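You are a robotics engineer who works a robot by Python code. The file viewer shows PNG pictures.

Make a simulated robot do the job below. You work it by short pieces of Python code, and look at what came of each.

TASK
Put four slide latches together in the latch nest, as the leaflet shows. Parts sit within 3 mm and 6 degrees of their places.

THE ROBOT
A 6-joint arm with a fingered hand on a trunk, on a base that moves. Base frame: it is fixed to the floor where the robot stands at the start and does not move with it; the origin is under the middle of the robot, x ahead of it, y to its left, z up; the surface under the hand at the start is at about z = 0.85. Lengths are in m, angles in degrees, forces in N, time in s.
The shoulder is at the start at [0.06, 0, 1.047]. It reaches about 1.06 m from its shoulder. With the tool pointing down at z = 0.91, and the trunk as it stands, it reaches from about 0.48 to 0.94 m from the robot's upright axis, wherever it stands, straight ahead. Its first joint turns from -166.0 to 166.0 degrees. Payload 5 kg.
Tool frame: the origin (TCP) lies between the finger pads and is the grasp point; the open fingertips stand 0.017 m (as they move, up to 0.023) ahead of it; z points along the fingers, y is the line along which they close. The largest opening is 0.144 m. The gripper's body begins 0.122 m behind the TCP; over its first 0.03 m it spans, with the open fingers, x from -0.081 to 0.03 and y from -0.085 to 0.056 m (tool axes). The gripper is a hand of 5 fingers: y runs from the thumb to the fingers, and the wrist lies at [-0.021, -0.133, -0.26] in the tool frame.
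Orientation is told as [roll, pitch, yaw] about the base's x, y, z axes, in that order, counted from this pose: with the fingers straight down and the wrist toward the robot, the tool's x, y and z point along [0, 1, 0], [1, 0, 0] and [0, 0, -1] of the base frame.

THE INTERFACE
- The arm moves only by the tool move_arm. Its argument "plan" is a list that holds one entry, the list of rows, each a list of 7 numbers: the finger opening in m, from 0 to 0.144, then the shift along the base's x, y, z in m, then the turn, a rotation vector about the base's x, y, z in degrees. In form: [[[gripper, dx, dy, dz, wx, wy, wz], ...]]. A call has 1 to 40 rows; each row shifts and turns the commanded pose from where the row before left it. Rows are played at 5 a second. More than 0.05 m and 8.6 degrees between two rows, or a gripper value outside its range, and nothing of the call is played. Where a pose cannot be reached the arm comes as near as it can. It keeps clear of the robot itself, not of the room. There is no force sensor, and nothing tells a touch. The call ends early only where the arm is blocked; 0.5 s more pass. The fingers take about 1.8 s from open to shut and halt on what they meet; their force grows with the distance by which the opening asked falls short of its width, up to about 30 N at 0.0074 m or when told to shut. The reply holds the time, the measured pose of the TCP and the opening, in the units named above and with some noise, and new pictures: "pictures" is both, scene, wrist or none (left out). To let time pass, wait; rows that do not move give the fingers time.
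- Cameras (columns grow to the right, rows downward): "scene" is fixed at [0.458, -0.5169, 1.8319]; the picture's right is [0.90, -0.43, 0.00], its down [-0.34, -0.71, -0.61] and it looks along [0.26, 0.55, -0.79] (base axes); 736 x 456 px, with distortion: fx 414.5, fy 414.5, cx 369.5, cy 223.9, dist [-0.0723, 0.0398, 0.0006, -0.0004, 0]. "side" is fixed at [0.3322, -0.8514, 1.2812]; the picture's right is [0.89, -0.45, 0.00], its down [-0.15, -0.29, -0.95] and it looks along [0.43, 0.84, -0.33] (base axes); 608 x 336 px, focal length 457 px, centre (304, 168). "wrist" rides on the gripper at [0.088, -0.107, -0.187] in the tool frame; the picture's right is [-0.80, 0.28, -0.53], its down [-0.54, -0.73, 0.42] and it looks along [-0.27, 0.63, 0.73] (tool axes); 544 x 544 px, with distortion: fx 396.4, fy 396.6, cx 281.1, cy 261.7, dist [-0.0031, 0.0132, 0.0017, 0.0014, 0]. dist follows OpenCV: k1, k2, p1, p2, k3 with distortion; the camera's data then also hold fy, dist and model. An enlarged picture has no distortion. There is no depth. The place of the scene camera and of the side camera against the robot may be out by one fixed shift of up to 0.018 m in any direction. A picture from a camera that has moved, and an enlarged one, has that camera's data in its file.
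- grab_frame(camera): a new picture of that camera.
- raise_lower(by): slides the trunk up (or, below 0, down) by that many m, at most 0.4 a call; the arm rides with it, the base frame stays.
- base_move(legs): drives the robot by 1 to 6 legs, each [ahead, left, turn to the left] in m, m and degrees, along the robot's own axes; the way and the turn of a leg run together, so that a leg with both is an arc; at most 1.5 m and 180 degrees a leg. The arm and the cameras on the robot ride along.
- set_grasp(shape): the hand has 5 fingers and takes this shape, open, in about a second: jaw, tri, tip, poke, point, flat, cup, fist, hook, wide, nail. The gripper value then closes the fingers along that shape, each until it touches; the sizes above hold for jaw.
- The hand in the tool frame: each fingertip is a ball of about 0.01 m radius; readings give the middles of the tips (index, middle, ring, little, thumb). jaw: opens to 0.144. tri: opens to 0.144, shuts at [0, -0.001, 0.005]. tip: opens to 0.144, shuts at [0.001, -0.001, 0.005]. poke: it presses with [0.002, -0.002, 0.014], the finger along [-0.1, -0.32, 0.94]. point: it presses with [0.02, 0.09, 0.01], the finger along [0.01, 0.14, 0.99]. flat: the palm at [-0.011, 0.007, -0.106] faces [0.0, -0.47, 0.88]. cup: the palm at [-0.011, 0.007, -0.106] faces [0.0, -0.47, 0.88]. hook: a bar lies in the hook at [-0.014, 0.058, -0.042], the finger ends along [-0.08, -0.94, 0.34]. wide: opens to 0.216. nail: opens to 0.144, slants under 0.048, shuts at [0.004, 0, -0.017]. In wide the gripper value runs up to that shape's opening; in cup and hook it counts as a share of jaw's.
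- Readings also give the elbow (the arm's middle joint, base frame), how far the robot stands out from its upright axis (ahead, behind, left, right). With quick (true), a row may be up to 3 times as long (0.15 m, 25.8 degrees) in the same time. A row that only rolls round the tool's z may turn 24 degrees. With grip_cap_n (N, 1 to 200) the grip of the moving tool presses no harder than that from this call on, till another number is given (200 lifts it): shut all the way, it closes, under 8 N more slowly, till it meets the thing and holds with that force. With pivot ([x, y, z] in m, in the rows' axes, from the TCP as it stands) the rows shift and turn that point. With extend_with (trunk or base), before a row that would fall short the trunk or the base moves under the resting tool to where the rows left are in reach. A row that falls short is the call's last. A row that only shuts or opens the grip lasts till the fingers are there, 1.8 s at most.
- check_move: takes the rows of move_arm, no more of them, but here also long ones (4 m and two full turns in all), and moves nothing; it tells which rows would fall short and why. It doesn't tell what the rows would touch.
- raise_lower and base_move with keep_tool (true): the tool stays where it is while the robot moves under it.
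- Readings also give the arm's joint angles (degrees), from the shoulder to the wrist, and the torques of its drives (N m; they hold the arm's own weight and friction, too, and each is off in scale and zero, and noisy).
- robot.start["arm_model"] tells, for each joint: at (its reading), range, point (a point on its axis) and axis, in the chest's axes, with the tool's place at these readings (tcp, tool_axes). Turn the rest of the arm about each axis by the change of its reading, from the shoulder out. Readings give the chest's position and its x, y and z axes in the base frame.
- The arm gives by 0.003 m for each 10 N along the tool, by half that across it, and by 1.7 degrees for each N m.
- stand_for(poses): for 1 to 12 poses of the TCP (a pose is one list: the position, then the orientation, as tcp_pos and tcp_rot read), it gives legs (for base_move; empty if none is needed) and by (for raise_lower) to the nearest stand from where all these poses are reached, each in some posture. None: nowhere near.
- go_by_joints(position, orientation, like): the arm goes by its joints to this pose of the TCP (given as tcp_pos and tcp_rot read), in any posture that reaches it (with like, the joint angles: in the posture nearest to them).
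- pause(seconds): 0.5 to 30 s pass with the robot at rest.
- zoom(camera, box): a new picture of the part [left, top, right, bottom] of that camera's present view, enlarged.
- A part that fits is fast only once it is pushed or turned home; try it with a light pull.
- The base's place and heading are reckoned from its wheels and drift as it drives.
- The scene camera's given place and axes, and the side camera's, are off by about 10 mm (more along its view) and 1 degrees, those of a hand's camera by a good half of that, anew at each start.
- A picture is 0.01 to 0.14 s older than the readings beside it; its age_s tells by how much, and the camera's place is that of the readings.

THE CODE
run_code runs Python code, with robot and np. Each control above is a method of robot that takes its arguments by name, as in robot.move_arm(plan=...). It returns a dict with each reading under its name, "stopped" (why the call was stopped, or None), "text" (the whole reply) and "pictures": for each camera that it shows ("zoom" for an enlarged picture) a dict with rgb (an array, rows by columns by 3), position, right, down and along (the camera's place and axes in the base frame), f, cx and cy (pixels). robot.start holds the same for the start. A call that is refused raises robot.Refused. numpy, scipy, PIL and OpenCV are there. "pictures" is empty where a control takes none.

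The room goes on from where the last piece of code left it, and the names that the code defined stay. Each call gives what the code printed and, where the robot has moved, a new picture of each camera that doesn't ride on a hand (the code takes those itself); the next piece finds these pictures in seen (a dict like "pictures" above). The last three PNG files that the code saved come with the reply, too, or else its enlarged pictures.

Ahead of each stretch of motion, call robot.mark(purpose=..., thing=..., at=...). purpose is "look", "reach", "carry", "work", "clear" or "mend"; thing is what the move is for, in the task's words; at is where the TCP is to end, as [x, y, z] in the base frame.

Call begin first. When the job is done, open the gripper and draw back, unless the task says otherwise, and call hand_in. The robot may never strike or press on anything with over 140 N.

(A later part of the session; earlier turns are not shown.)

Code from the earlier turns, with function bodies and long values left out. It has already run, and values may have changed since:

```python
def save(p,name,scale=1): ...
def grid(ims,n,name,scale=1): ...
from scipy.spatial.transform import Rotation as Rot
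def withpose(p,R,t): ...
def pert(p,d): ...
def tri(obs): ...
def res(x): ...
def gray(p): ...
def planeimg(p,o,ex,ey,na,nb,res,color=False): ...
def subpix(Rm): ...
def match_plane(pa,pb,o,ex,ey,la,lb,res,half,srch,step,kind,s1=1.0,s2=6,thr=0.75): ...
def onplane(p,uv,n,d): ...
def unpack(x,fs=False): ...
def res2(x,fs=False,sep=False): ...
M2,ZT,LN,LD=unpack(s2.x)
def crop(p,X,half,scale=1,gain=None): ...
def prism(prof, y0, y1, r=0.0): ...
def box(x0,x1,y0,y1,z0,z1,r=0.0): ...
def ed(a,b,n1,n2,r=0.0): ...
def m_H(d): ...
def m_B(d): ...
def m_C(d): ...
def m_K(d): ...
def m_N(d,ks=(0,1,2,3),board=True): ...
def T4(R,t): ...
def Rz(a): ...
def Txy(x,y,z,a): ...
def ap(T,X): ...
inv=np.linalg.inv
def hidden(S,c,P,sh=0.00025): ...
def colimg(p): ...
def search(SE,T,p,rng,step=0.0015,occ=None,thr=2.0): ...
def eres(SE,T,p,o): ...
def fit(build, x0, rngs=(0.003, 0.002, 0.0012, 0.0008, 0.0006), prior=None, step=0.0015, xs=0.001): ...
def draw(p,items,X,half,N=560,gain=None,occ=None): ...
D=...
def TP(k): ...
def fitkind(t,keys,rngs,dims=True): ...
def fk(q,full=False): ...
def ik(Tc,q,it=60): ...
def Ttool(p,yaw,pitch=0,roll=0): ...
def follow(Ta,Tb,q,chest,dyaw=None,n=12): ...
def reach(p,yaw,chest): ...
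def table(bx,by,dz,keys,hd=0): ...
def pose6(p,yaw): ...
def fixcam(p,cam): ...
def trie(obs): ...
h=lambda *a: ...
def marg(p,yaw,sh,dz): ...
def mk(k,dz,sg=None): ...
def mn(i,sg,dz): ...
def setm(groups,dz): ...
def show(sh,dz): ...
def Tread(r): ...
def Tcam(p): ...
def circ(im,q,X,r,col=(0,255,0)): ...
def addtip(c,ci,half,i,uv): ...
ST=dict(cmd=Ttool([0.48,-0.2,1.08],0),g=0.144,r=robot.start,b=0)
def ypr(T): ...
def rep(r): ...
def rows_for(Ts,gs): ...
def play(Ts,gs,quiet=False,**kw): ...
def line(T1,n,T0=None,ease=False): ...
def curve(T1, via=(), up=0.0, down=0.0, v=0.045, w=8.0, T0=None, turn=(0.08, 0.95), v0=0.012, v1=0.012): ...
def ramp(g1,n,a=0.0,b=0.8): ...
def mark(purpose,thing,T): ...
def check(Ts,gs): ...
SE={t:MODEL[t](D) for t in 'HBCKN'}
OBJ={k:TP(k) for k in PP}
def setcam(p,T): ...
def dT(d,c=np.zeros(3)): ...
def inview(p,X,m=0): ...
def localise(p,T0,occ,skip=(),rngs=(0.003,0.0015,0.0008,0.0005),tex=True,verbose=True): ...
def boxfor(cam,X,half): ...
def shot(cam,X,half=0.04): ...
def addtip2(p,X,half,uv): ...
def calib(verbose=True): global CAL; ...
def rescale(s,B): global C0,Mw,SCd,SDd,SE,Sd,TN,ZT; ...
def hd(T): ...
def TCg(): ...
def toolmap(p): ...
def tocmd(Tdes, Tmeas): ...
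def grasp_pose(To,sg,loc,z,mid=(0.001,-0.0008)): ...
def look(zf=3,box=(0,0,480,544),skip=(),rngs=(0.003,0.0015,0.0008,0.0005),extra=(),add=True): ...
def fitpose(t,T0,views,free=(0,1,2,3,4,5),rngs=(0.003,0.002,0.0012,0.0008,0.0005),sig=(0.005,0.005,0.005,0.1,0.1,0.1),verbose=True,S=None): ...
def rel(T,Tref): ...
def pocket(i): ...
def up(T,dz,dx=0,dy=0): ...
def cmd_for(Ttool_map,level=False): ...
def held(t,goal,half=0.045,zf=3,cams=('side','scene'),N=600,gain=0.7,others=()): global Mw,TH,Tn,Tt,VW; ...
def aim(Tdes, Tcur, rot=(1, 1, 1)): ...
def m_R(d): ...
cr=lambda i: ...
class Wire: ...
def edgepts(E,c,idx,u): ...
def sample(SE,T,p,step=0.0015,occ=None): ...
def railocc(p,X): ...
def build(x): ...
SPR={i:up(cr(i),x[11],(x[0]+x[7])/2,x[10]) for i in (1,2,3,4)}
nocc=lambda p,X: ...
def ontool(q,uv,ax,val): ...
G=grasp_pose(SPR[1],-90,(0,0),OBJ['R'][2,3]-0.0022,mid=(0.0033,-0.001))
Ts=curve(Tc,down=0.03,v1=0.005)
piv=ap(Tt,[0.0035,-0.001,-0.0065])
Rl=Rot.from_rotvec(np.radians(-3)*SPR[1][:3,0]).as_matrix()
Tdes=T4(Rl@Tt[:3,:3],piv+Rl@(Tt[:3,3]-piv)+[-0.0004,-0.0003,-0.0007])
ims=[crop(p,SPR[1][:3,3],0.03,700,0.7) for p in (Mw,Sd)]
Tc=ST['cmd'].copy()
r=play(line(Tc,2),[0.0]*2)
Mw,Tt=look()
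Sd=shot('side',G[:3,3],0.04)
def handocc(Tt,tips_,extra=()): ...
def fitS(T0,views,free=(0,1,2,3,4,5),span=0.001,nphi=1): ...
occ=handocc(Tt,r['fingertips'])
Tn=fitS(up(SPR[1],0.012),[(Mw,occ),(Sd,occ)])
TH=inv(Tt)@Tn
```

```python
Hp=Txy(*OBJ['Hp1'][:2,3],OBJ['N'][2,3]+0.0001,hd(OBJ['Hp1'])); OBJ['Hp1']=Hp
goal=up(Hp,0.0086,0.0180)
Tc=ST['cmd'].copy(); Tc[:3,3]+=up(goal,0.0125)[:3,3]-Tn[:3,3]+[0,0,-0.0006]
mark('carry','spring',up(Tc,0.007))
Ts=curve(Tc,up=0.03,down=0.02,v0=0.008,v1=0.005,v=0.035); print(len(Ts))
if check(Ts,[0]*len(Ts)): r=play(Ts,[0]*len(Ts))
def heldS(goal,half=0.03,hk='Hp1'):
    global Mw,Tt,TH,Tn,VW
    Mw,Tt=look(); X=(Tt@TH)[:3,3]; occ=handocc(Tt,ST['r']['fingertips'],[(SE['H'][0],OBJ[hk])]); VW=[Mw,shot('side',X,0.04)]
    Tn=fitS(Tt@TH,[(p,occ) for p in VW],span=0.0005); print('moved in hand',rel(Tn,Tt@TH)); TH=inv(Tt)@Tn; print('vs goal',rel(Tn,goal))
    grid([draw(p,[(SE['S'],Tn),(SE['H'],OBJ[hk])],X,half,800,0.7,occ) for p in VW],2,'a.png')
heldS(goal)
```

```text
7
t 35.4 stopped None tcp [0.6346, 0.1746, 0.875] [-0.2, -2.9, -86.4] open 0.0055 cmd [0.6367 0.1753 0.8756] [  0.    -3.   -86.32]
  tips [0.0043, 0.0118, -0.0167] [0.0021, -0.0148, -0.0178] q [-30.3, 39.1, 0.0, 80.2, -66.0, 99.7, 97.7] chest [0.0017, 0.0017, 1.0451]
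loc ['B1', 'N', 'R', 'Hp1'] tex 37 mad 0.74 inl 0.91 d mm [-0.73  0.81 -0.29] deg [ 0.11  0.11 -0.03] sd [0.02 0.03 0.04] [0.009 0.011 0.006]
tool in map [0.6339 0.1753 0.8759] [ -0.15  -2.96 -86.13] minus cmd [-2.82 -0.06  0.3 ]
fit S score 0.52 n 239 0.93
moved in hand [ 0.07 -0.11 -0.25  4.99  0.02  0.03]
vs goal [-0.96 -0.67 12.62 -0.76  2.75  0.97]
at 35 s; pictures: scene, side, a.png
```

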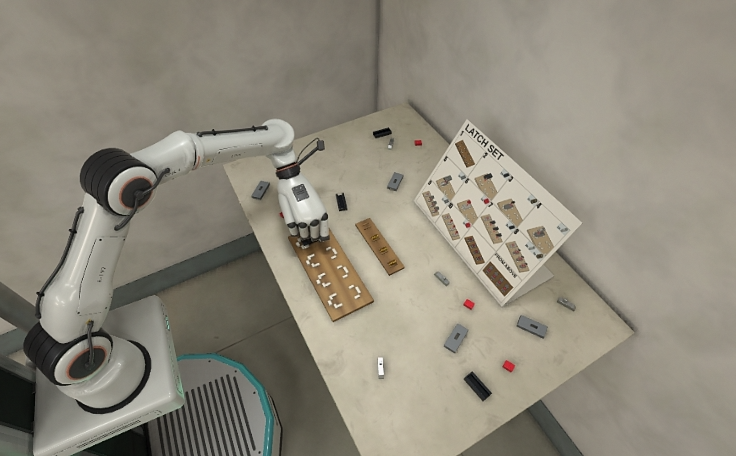

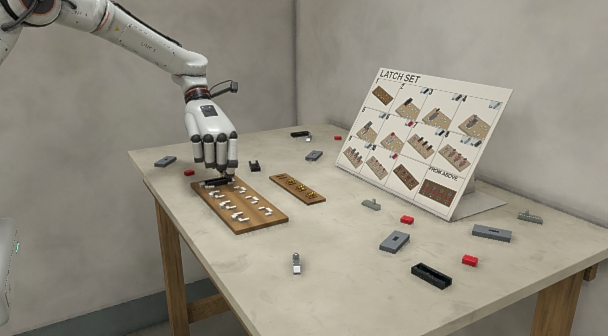

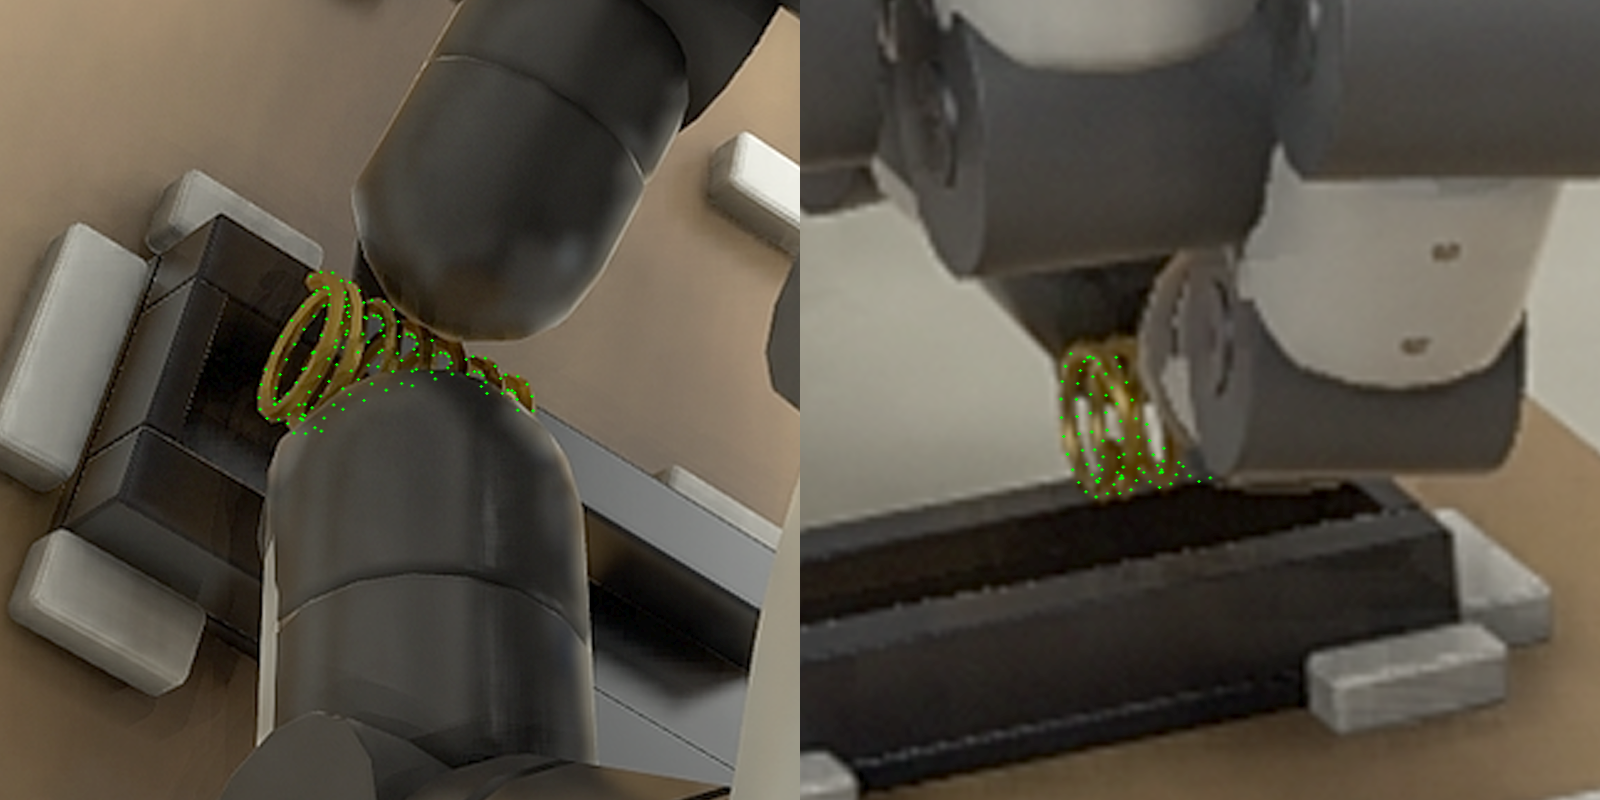

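```python
Ta=aim(up(goal,0.010,0.0001),Tn,(0,0,0)); Tb=aim(up(goal,0.0062,0.0001),Tn,(0,0,0))
Ts=line(Ta,1)+line(Tb,2,Ta); r=play(Ts,[0]*3); print(r['joint torques'])
heldS(goal)
```

```text
t 36.5 stopped None tcp [0.6374, 0.1746, 0.8688] [-0.3, -2.9, -86.4] open 0.0055 cmd [0.6377 0.176  0.8691] [ -0.    -3.   -86.32]
  tips [0.0043, 0.0118, -0.0167] [0.0021, -0.0148, -0.0178] q [-30.2, 39.9, 0.0, 80.0, -65.7, 99.1, 98.1] chest [0.0017, 0.0017, 1.0451]
[-0.14, -30.36, -1.1, -12.01, -1.73, 0.48, -0.04]
loc ['B1', 'N', 'R', 'Hp1'] tex 48 mad 0.66 inl 0.90 d mm [-0.44  1.66  0.48] deg [0.   0.07 0.  ] sd [0.02 0.03 0.04] [0.009 0.012 0.006]
tool in map [0.6355 0.1754 0.8688] [ -0.25  -2.94 -86.1 ] minus cmd [-2.22 -0.65 -0.33]
fit S score 0.53 n 209 0.83
moved in hand [-0.05 -0.03 -0.25  3.64  0.01  0.08]
vs goal [ 0.62 -0.66  5.31  2.9   2.87  1.07]
at 36 s; pictures: scene, side, a.png
```

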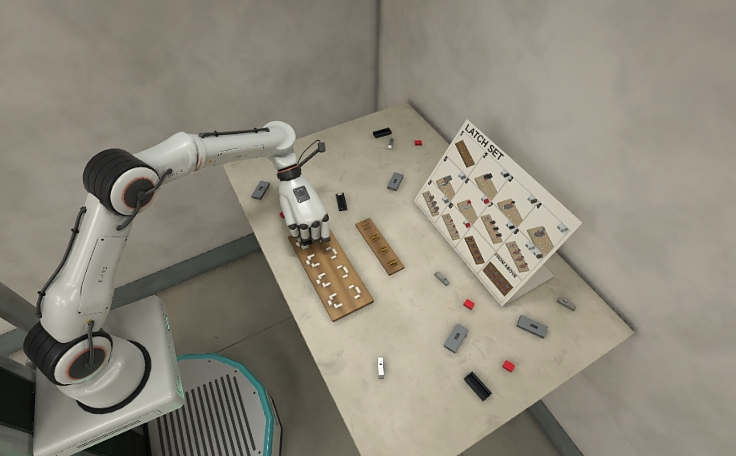

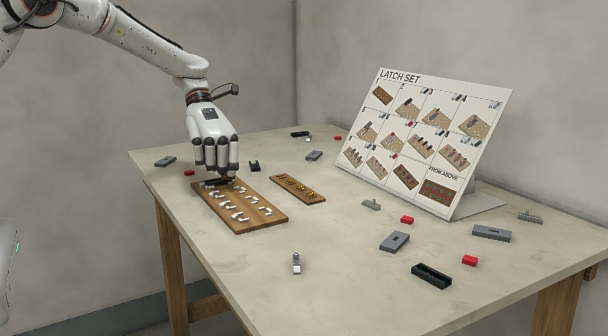

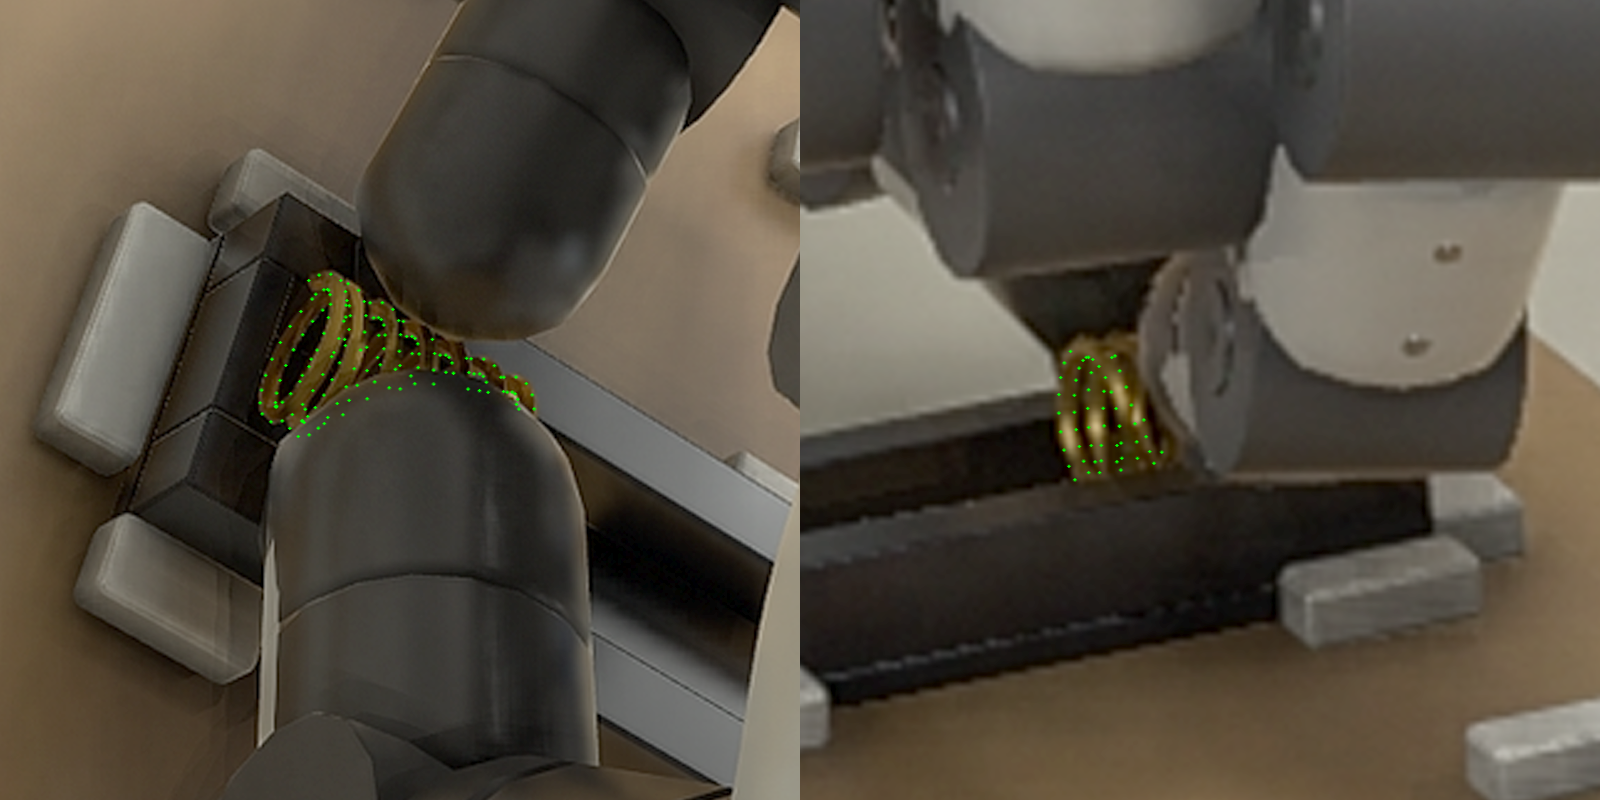

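```python
def gpose(To,sg,loc,pt=(0.0035,-0.0013,-0.0066),pitch=-3):
    yaw=(hd(To)+sg+180)%360-180; T=Ttool([0,0,0],yaw,pitch); T[:3,3]=ap(To,loc)-T[:3,:3]@np.array(pt); return T
OFF=np.array([0.001,0.001,0.0006])
mark('clear','spring',ST['cmd']); r=play([ST['cmd']],[0.016])
G=gpose(OBJ['B1'],-90,(0.0008,0,0.0075)); Tc=cmd_for(G); Tc[2,3]+=0.02
mark('reach','bolt',cmd_for(G))
Ts=curve(Tc,up=0.045,down=0.025,v0=0.008,v1=0.008); gs=[0.016]*3+[0.024]*(len(Ts)-3); print(len(Ts))
if check(Ts,gs): r=play(Ts,gs)
V=[shot(c,Hp[:3,3],0.05) for c in ('scene','side')]
def solids(*ks): return lambda p,X: np.any([hidden(SE[k[0]][0],ap(inv(OBJ[k]),p['position']),ap(inv(OBJ[k]),X),0.0) for k in ks],0)
Tn=fitpose('H',Hp,[(p,nocc) for p in V],free=(0,1,5),rngs=(0.001,0.0006)); print('housing',rel(Tn,pocket(1))); OBJ['Hp1']=Hp=Tn
grid([draw(p,[(SE['S'],up(Hp,0.0086,0.018))],ap(Hp,[0.005,0,0.005]),0.04,800,0.7,solids('Hp1')) for p in V],2,'a.png')
Mw,Tt=look(skip=('B1',)); occ=handocc(Tt,r['fingertips']); Sd=shot('side',G[:3,3],0.045)
Tn=fitpose('B',OBJ['B1'],[(Mw,occ),(Sd,occ)],free=(0,1,5)); print(rel(Tn,OBJ['B1']))
grid([draw(p,[(SE['B'],Tn)],G[:3,3]+[0,0,0.02],0.05,800,0.7,occ) for p in (Mw,Sd)],2,'b.png')
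```

```text
t 37.6 stopped None tcp [0.6371, 0.175, 0.8687] [-0.3, -2.9, -86.4] open 0.0135 cmd [0.6377 0.176  0.8691] [ -0.    -3.   -86.32]
  tips [0.0038, 0.0176, -0.0168] [0.0031, -0.0189, -0.0185] q [-30.3, 39.9, 0.0, 80.0, -65.7, 99.1, 98.2] chest [0.0017, 0.0017, 1.0451]
13
t 41.5 stopped None tcp [0.6366, -0.2427, 0.8728] [-0.1, -2.9, -23.6] open 0.0231 cmd [ 0.6366 -0.2418  0.873 ] [ -0.    -3.   -23.59]
  tips [0.0034, 0.0221, -0.0157] [0.0036, -0.0232, -0.0182] q [25.2, 18.1, 0.0, 113.8, 5.3, 9.6, -11.3] chest [0.0015, 0.0001, 1.0459]
fit H 570 0.45 0.95 sd [0.03 0.03 0.04]
housing [-0.52  0.55  0.1   0.    0.   -0.07]
loc ['H2', 'B2', 'C1', 'C2', 'K1', 'K2'] tex 65 mad 0.53 inl 0.97 d mm [ 0.2   0.2  -0.09] deg [-0.01  0.05 -0.07] sd [0.06 0.04 0.06] [0.011 0.009 0.011]
tool in map [ 0.6366 -0.2426  0.8724] [ -0.03  -2.84 -23.22] minus cmd [-0.05 -0.83 -0.59]
fit B 398 0.56 0.97 sd [0.03 0.03 0.05]
[ 0.3  -0.07  0.    0.    0.    0.18]
at 42 s; pictures: scene, side, a.png, b.png
```

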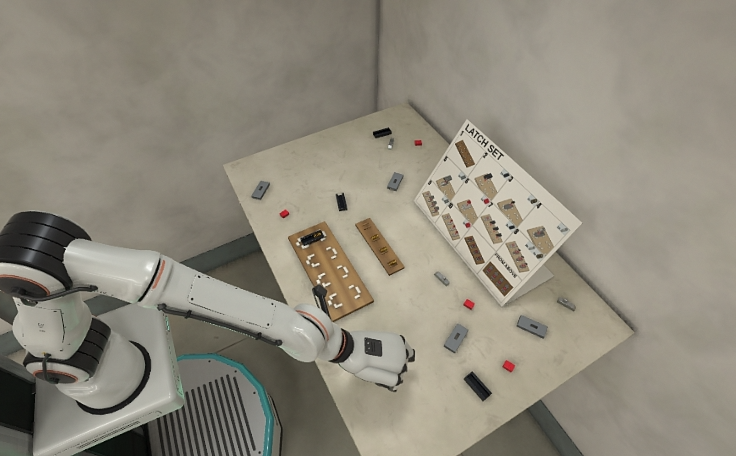

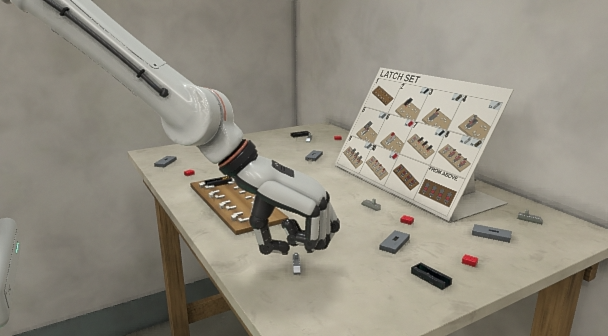

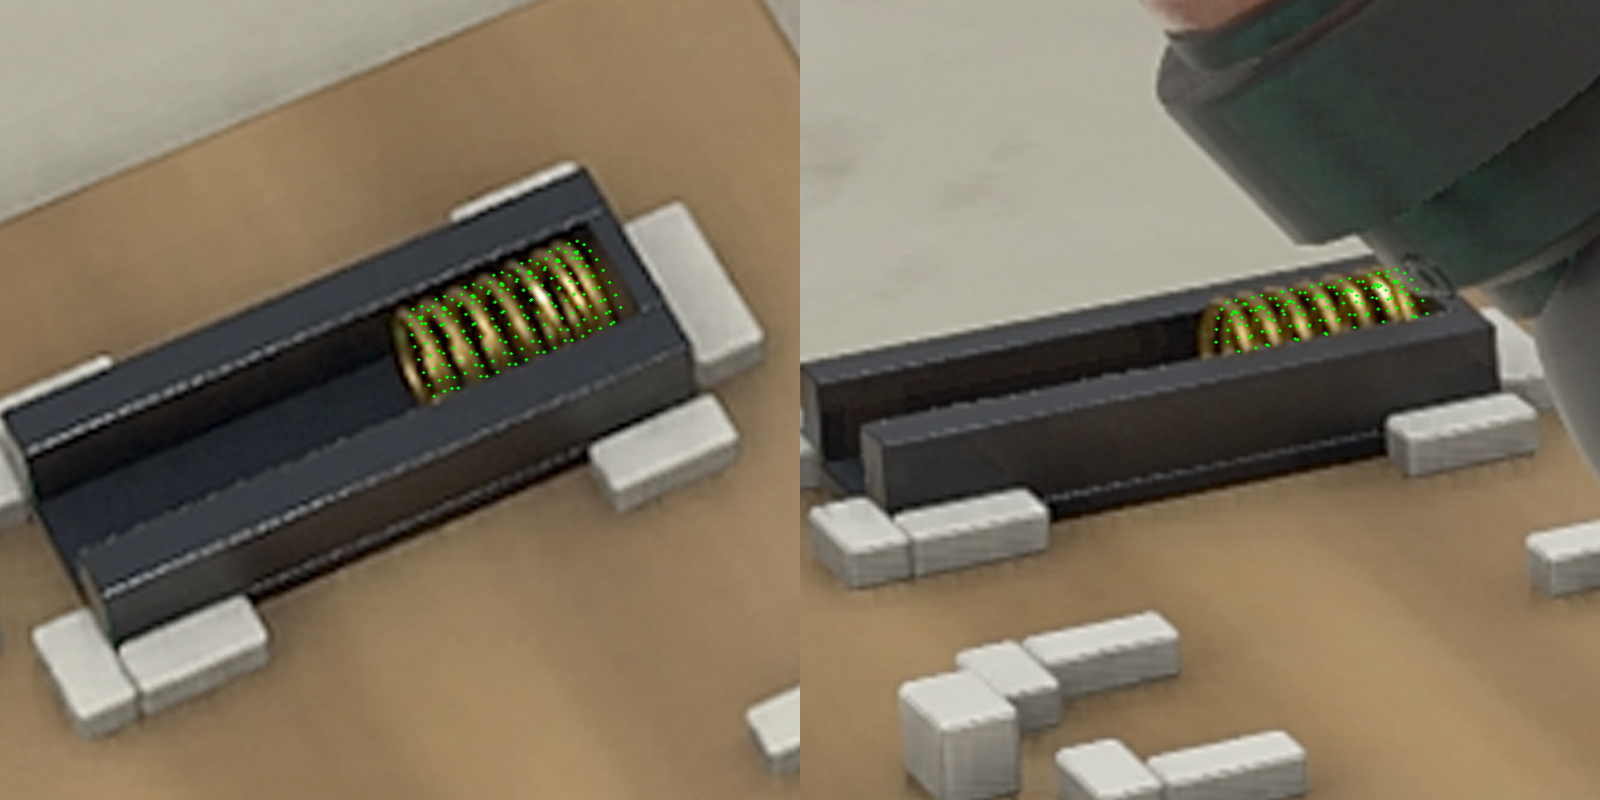

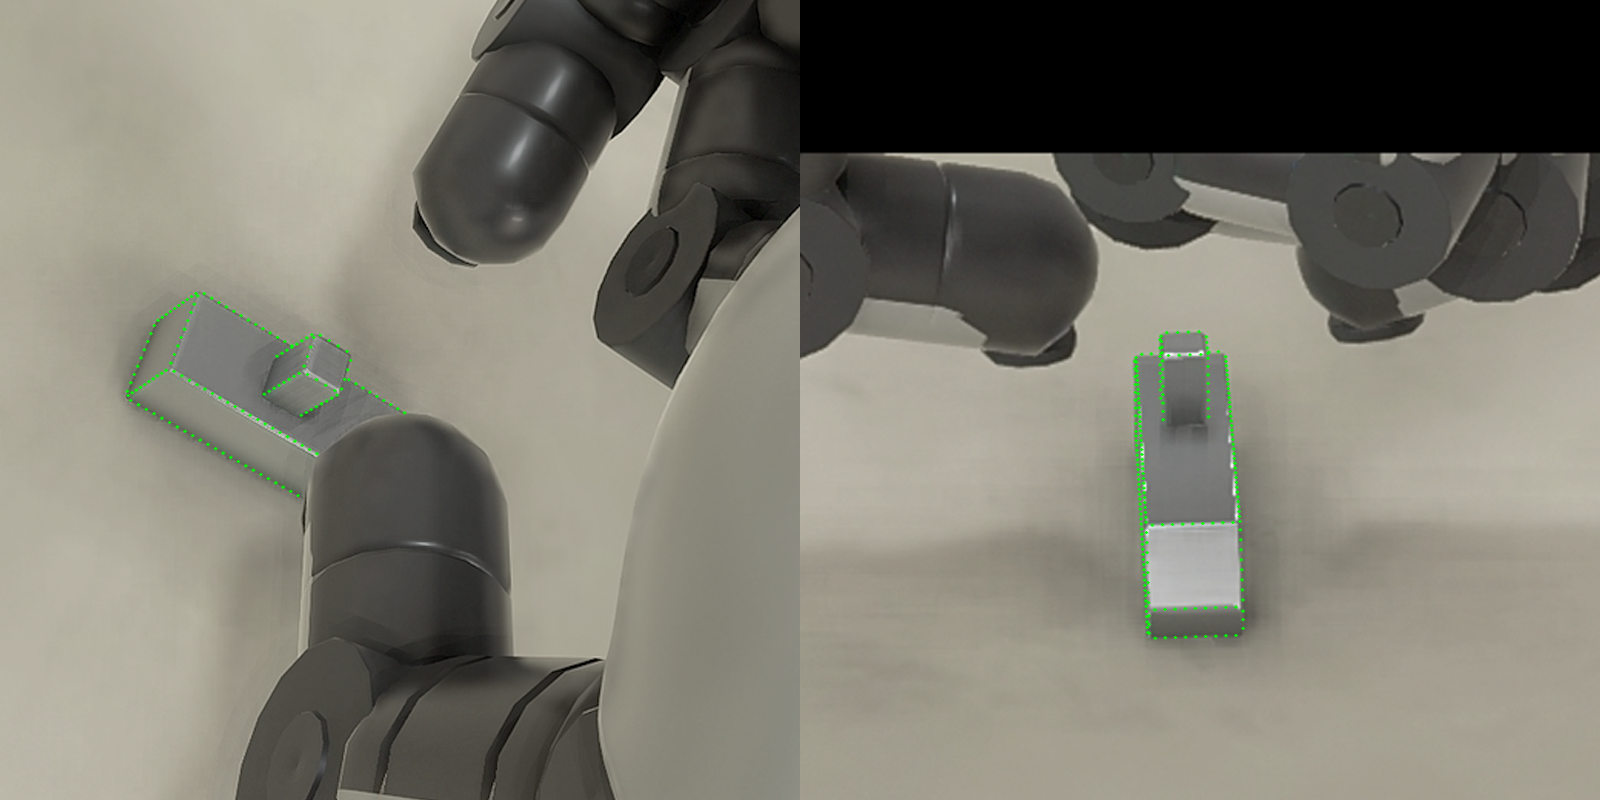

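```python
OBJ['B1']=Tn
qs=crop(Sd,G[:3,3]+[0,0,0.02],0.05,800); Ti=inv(Tt)
for nm,uv,xv in (('thumb nail near edge',(230,366),-0.0025),('index nail near edge',(572,342),-0.0022),('thumb nail front',(275,345),0.0035),('index nail front',(529,325),0.0035),('thumb ball',(217,262),0.0036),('index ball',(571,248),0.0034)):
    print(nm,ontool(qs,uv,0,xv))
save(crop(Sd,ap(Tt,[0.0035,0,-0.012]),0.035,1400,0.55),'a.png')
Sp=fitS(up(Hp,0.0086,0.0168),[(p,solids('Hp1')) for p in V[:1]],free=(0,3),span=0.001); print(rel(Sp,Hp))
```

```text
thumb nail near edge [ -2.5    -21.5968  -7.8663]
index nail near edge [-2.2    21.0162 -7.3593]
thumb nail front [  3.5   -15.914  -6.852]
index nail front [ 3.5    15.9837 -6.917 ]
thumb ball [  3.6    -22.3388 -19.1383]
index ball [  3.4     21.7817 -17.4127]
fit S score 0.63 n 195 0.9
[16.54  0.    8.6   7.82  0.    0.  ]
at 42 s; pictures: a.png
```

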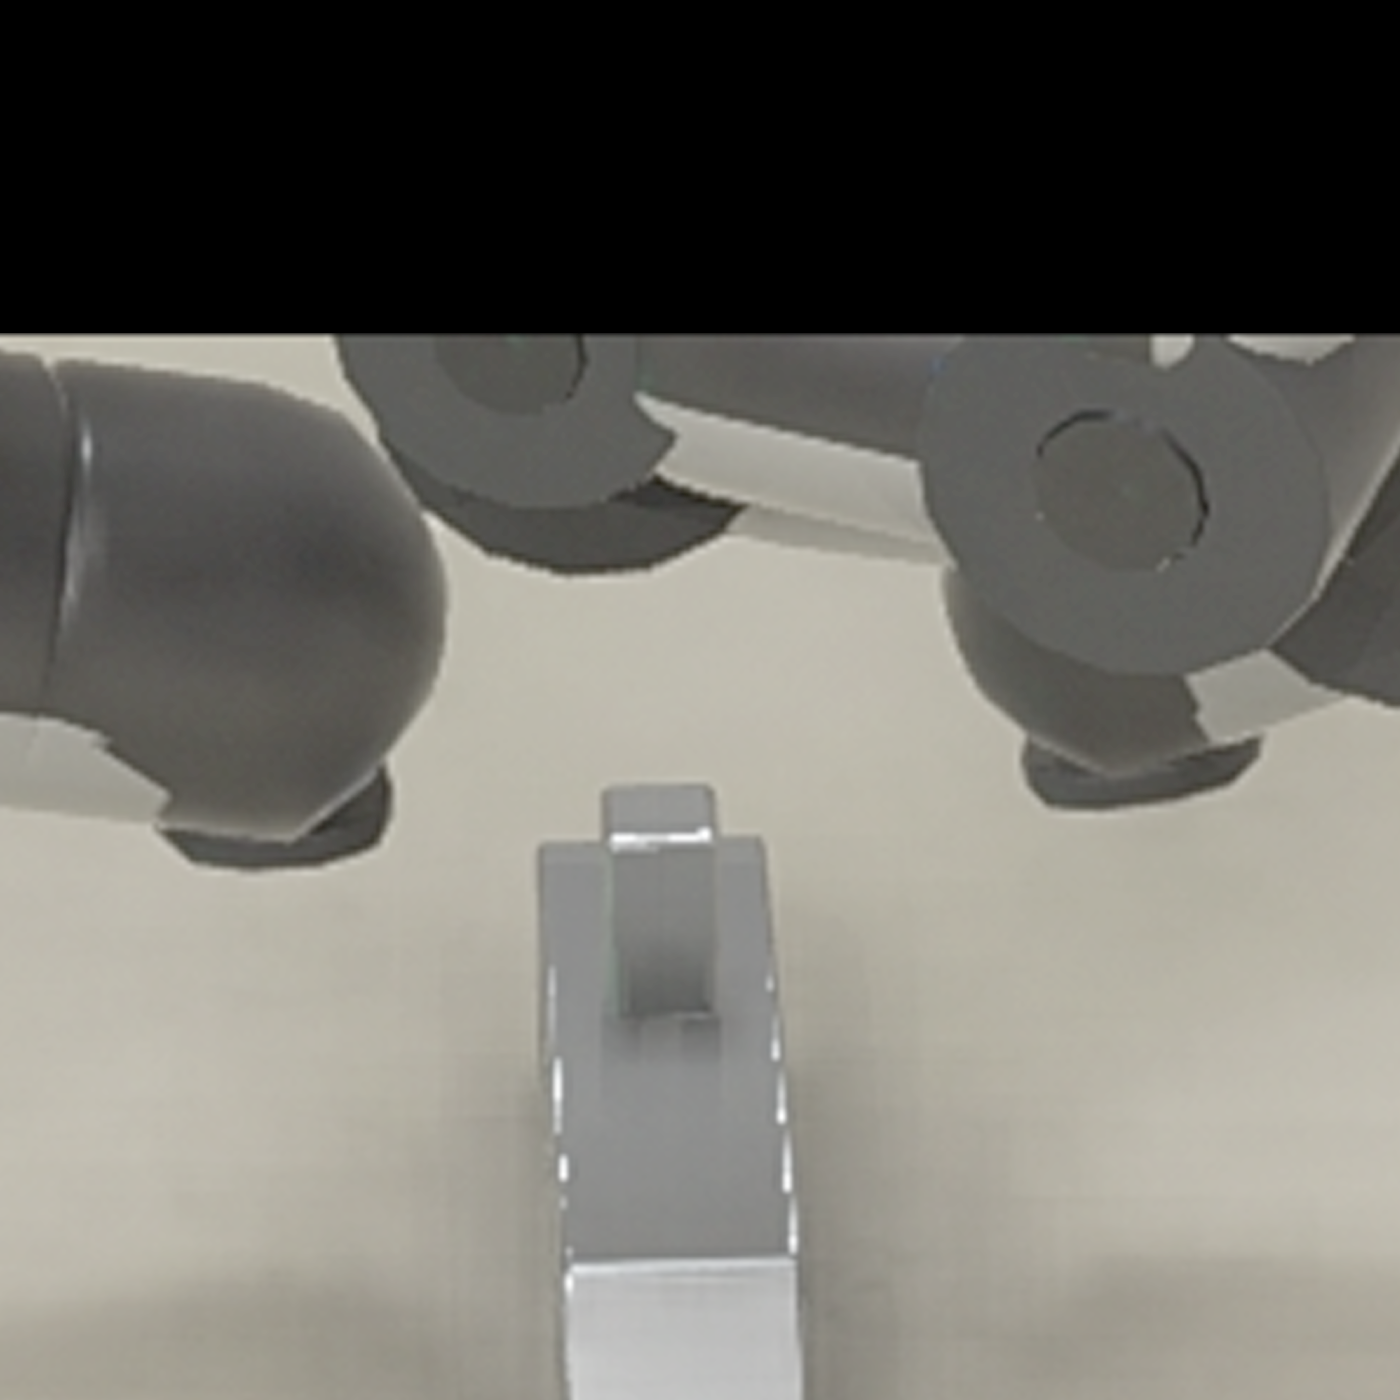

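```python
G=gpose(OBJ['B1'],-90,(0.0005,0,0.007),pt=(0.0035,-0.001,-0.0065),pitch=0)
Tc=tocmd(G,Tt); Tc[:3,:3]=G[:3,:3]; Tc[2,3]-=0.0002
mark('reach','bolt',Tc)
Ts=line(Tc,4,ease=True); r=play(Ts+[Tc],[0.024]*4+[0.0],grip_cap_n=7); print(r['joint torques'])
Mw,Tt=look(skip=('B1',)); occ=handocc(Tt,r['fingertips']); Sd=shot('side',G[:3,3]+[0,0,0.01],0.045)
Tn=fitpose('B',OBJ['B1'],[(Mw,occ),(Sd,occ)]); print(rel(Tn,OBJ['B1'])); TH=inv(Tt)@Tn; print(TH[:3,3])
grid([draw(p,[(SE['B'],Tn)],Tn[:3,3]+[0,0,0.01],0.035,800,0.7,occ) for p in (Mw,Sd)],2,'b.png')
```

```text
t 44.3 stopped None tcp [0.6356, -0.242, 0.8513] [0.1, 0.1, -23.5] open 0.0039 cmd [ 0.6352 -0.2417  0.8523] [  0.     0.   -23.41]
  tips [0.0048, 0.0109, -0.015] [0.0025, -0.017, -0.0179] q [25.3, 20.9, 0.0, 111.9, 3.5, 11.9, -10.7] chest [0.0016, 0.0, 1.0459]
[0.48, -25.17, -1.07, -13.91, 0.15, -1.63, -0.07]
loc ['H2', 'C1', 'C2', 'K1', 'K2'] tex 56 mad 0.56 inl 0.94 d mm [ 0.14  0.79 -0.19] deg [-0.01 -0.05  0.05] sd [0.07 0.04 0.07] [0.014 0.01  0.014]
tool in map [ 0.6353 -0.2425  0.8522] [  0.13   0.09 -23.25] minus cmd [ 0.14 -0.8  -0.13]
fit B 328 0.44 0.96 sd [0.05 0.05 0.06 0.11 0.07 0.06]
[ 0.25  1.57  0.12  0.53 -0.09  3.1 ]
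[ 0.0032 -0.0027  0.0007]
at 44 s; pictures: scene, side, b.png
```

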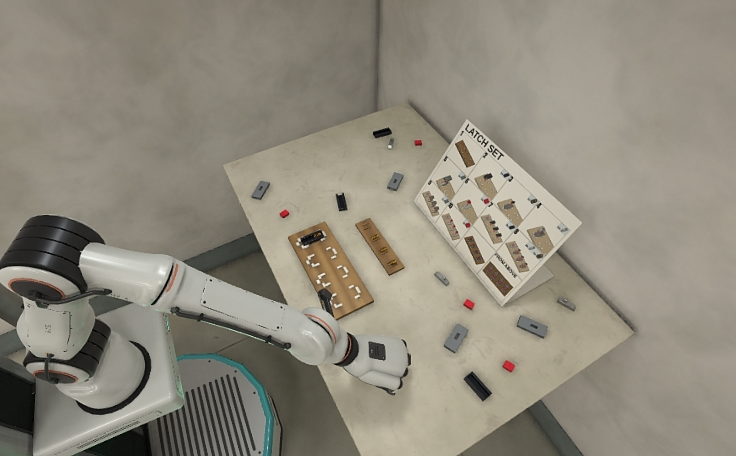

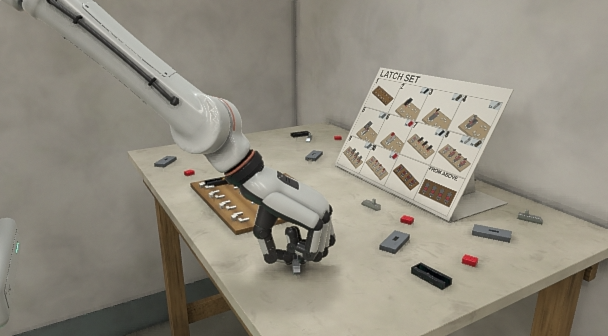

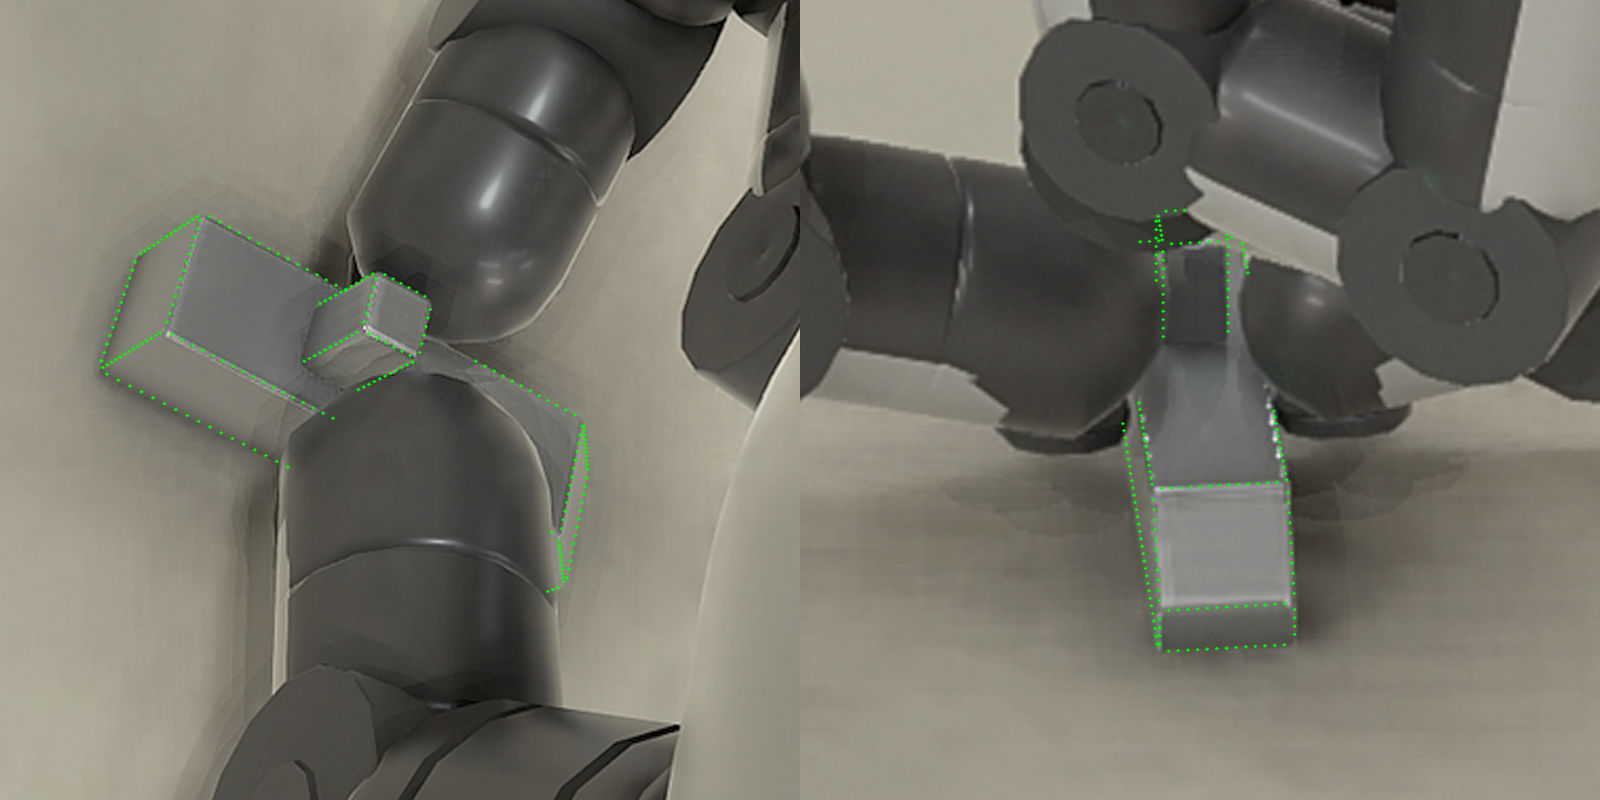

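```python
goal=up(Hp,D['Hfl'],0.0); goal[:3,3]=ap(Hp,[-0.0164,0,D['Hfl']])
Tc=ST['cmd'].copy(); Tc[2,3]+=0.014
mark('carry','bolt',cmd_for(goal@inv(TH)))
B1pose=OBJ.pop('B1')
r=play(line(Tc,2),[0.0]*2)
held('B',Tn,0.04,cams=('side',),N=800)
```

```text
t 45.2 stopped None tcp [0.6351, -0.2443, 0.8656] [0.1, 0.1, -23.5] open 0.0034 cmd [ 0.6352 -0.2417  0.8663] [  0.     0.   -23.41]
  tips [0.0048, 0.0109, -0.015] [0.0033, -0.0159, -0.0177] q [25.3, 19.5, 0.0, 111.6, 2.2, 13.8, -10.4] chest [0.0016, 0.0, 1.0459]
loc ['H2', 'C1', 'C2', 'K1', 'K2'] tex 63 mad 0.51 inl 0.96 d mm [ 0.58  0.8  -0.35] deg [ 0.02 -0.02 -0.07] sd [0.06 0.04 0.06] [0.012 0.009 0.011]
tool in map [ 0.6347 -0.2426  0.8655] [  0.11   0.1  -23.28] minus cmd [-0.45 -0.93 -0.84]
fit B 202 0.97 0.82 sd [0.09 0.08 0.15 0.16 0.12 0.09]
moved in hand [ 0.98 -2.04  0.55 -7.53 -0.75  0.73]
vs goal [ 0.67 -1.41 13.83 -7.52 -0.73  0.7 ]
at 45 s; pictures: scene, side
```

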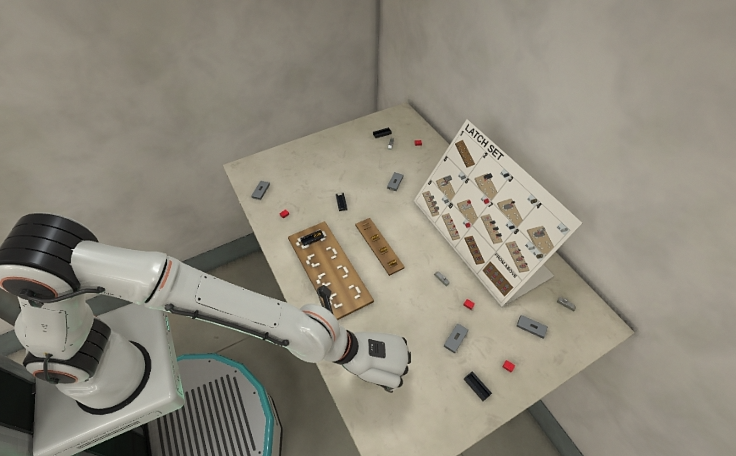

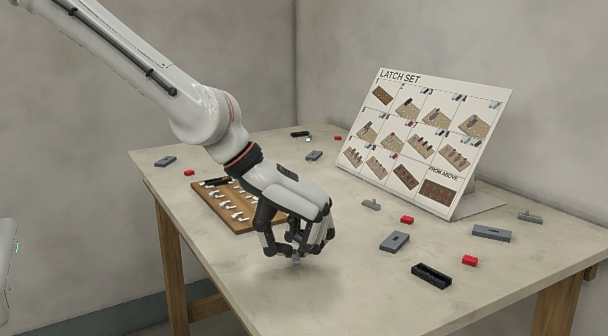

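```python
occ=handocc(Tt,r['fingertips'])
grid([draw(p,[(SE['B'],Tn)],Tn[:3,3]+[0,0,0.01],0.035,800,0.7,occ) for p in VW],2,'c.png')
```

```text
at 45 s; pictures: c.png
```

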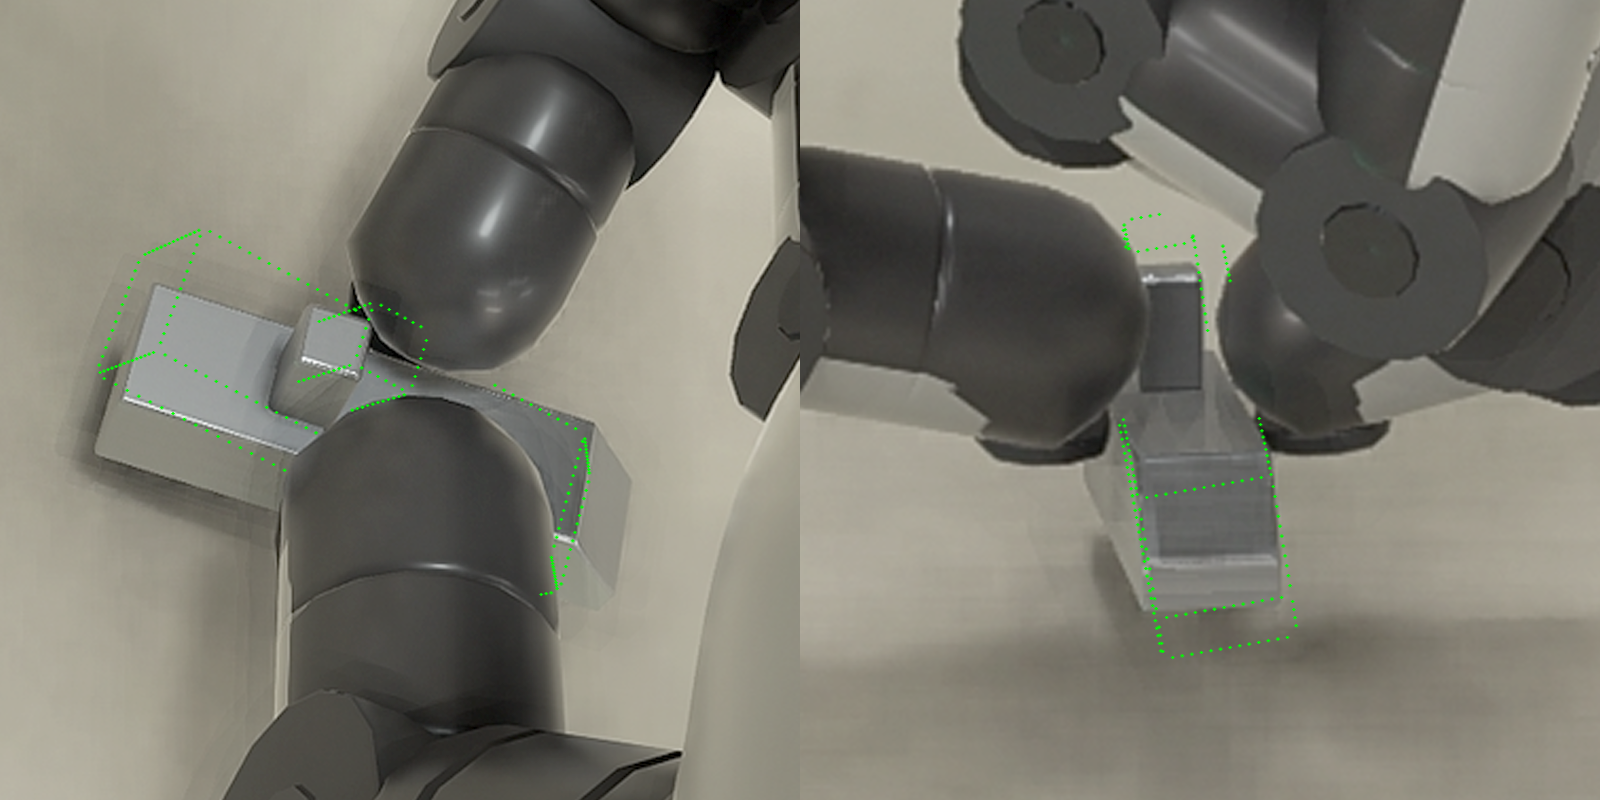

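```python
def score(t,T,views):
    sc=0;n=0
    for p,o in views:
        idx,_=sample(SE[t],T,p,0.001,o); n+=len(idx); ob=search(SE[t],T,p,0.0005,0.001,o)
        if ob is not None and len(ob['idx']): sc+=(np.sqrt(ob['w'])*np.exp(-0.5*(eres(SE[t],T,p,ob)/ob['w']/1.2)**2)).sum()
    return sc/max(n,1)
def multifit(t,T0s,views,**kw):
    out=[]
    for T0 in T0s:
        T=fitpose(t,T0,views,verbose=False,**kw); out.append((score(t,T,views),T))
    out.sort(key=lambda a:-a[0]); print('scores',[round(a[0],2) for a in out]); return out[0][1]
views=[(p,occ) for p in VW]
T0s=[up(B1pose,0.012,0,0.002)@dT([0,0,dz,0,np.radians(a),np.radians(y)],np.array([0,0,0.009])) for a in (12,20,28) for dz in (0,-0.002) for y in (4,8)]
Tn=multifit('B',T0s,views); print(rel(Tn,B1pose)); print('rear bottom z',(ap(Tn,[[0.024,0.006,0],[0.024,-0.006,0]])[:,2]-ZT)*1000)
print('nail edge in bolt frame',ap(inv(Tn)@Tt,[[0.0048,0.0109-0.0058,-0.0055],[0.0033,-0.0159+0.0064,-0.0065]])*1000)
grid([draw(p,[(SE['B'],Tn)],Tn[:3,3]+[0,0,0.01],0.035,800,0.7,occ) for p in VW],2,'a.png'); print(r['fingertips'])
```

```text
scores [np.float64(0.54), np.float64(0.54), np.float64(0.54), np.float64(0.54), np.float64(0.54), np.float64(0.54), np.float64(0.54), np.float64(0.54), np.float64(0.54), np.float64(0.54), np.float64(0.54), np.float64(0.54)]
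[-3.34  2.04 12.07  2.32 18.14  5.1 ]
rear bottom z [4.8312 4.3704]
nail edge in bolt frame [[ 1.6375 -7.8691  8.7326]
 [ 1.0996  6.8287  9.0382]]
[[0.0048, 0.0109, -0.015], [-0.0123, -0.0032, -0.0832], [-0.0361, -0.0073, -0.0927], [-0.0538, -0.0077, -0.0997], [0.0033, -0.0159, -0.0177]]
at 45 s; pictures: a.png
```

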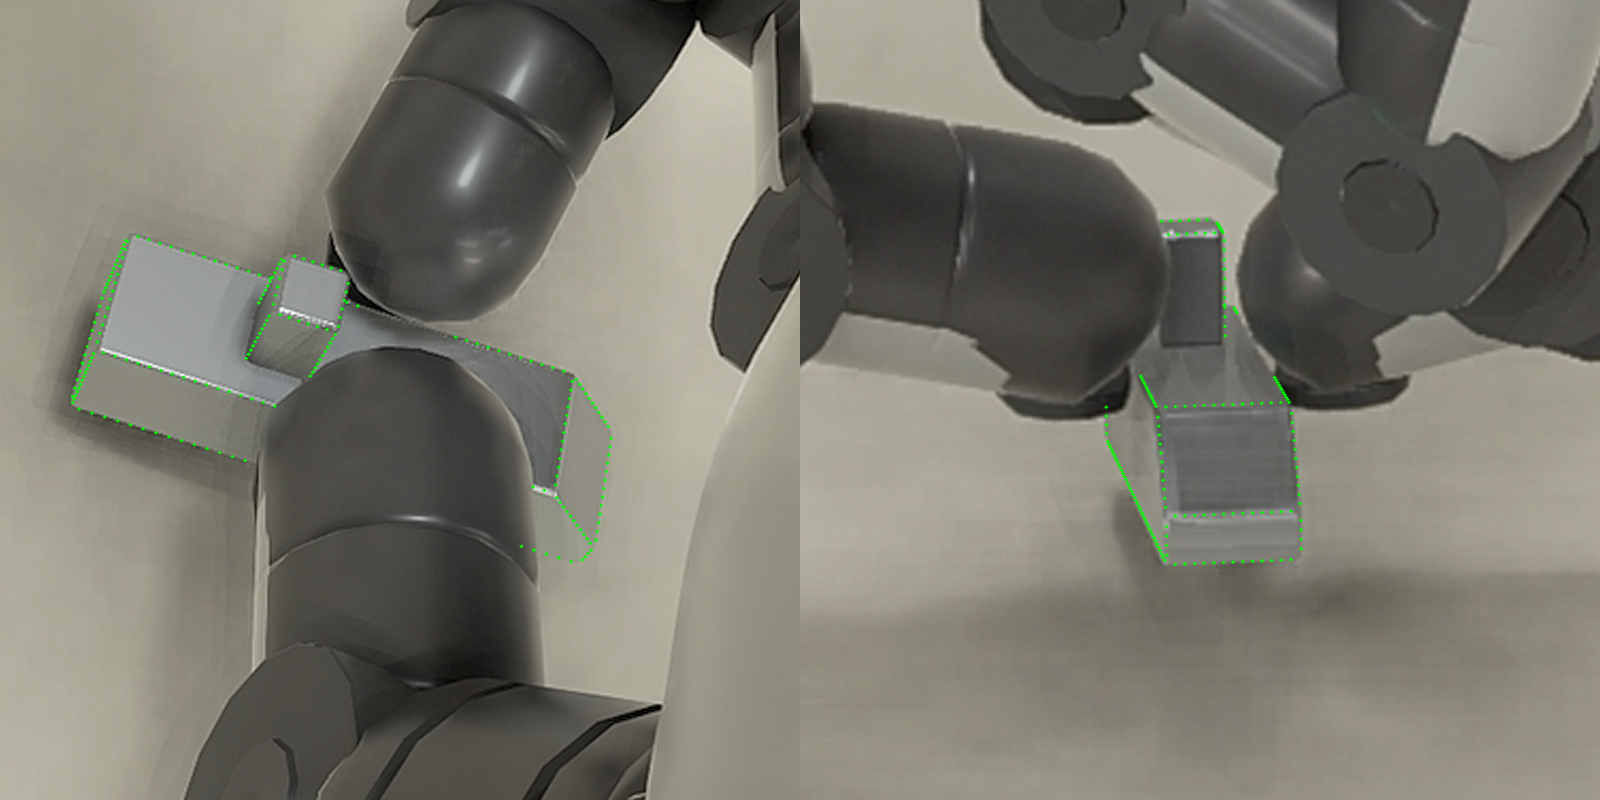

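```python
TH=inv(Tt)@Tn
r=robot.pause(seconds=1.0); ST['r']=r; rep(r)
def held(t,goal,half=0.04,zf=3,cams=('side','scene'),N=600,gain=0.7,others=(),starts=None,name='a.png',cz=0.008):
    global Mw,Tt,TH,Tn,VW
    Mw,Tt=look(zf=zf,extra=[(SE[t][0],TH)]); X=(Tt@TH)[:3,3]+[0,0,cz]
    occ=handocc(Tt,ST['r']['fingertips'],[(SE[k[0]][0],OBJ[k]) for k in others]); VW=[Mw]+[shot(c,X,half) for c in cams]; views=[(p,occ) for p in VW]
    T0=Tt@TH; Tn=multifit(t,[T0]+[T0@dT(d,np.array([0,0,0.009])) for d in (starts or [])],views)
    print('moved in hand',rel(Tn,T0)); TH=inv(Tt)@Tn; print('vs goal',rel(Tn,goal))
    grid([draw(p,[(SE[t],Tn)],X,half,N if len(VW)>2 else 800,gain,occ) for p in VW],len(VW),name)
BST=[[0,0,0,0,np.radians(a),0] for a in (-16,-8,8,16)]
held('B',Tn,0.035,cams=('side',),starts=BST)
```

```text
t 46.2 stopped None tcp [0.6351, -0.2442, 0.8659] [0.1, 0.1, -23.5] open 0.0034 cmd [ 0.6352 -0.2417  0.8663] [  0.     0.   -23.41]
  tips [0.0048, 0.0109, -0.015] [0.0033, -0.0159, -0.0177] q [25.3, 19.5, 0.0, 111.6, 2.2, 13.9, -10.4] chest [0.0016, 0.0, 1.0459]
loc ['H2', 'C1', 'C2', 'K1', 'K2'] tex 81 mad 0.53 inl 0.96 d mm [ 0.61  0.88 -0.22] deg [ 0.02 -0.03 -0.07] sd [0.05 0.04 0.06] [0.012 0.009 0.011]
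tool in map [ 0.6347 -0.2425  0.8658] [  0.12   0.1  -23.27] minus cmd [-0.4  -0.8  -0.48]
scores [np.float64(0.55), np.float64(0.55), np.float64(0.55), np.float64(0.55), np.float64(0.37)]
moved in hand [ 0.03  0.07  0.09  0.04 -0.02  0.02]
vs goal [ 0.04  0.09  0.48  0.04 -0.03  0.03]
at 46 s; pictures: scene, side, a.png
```

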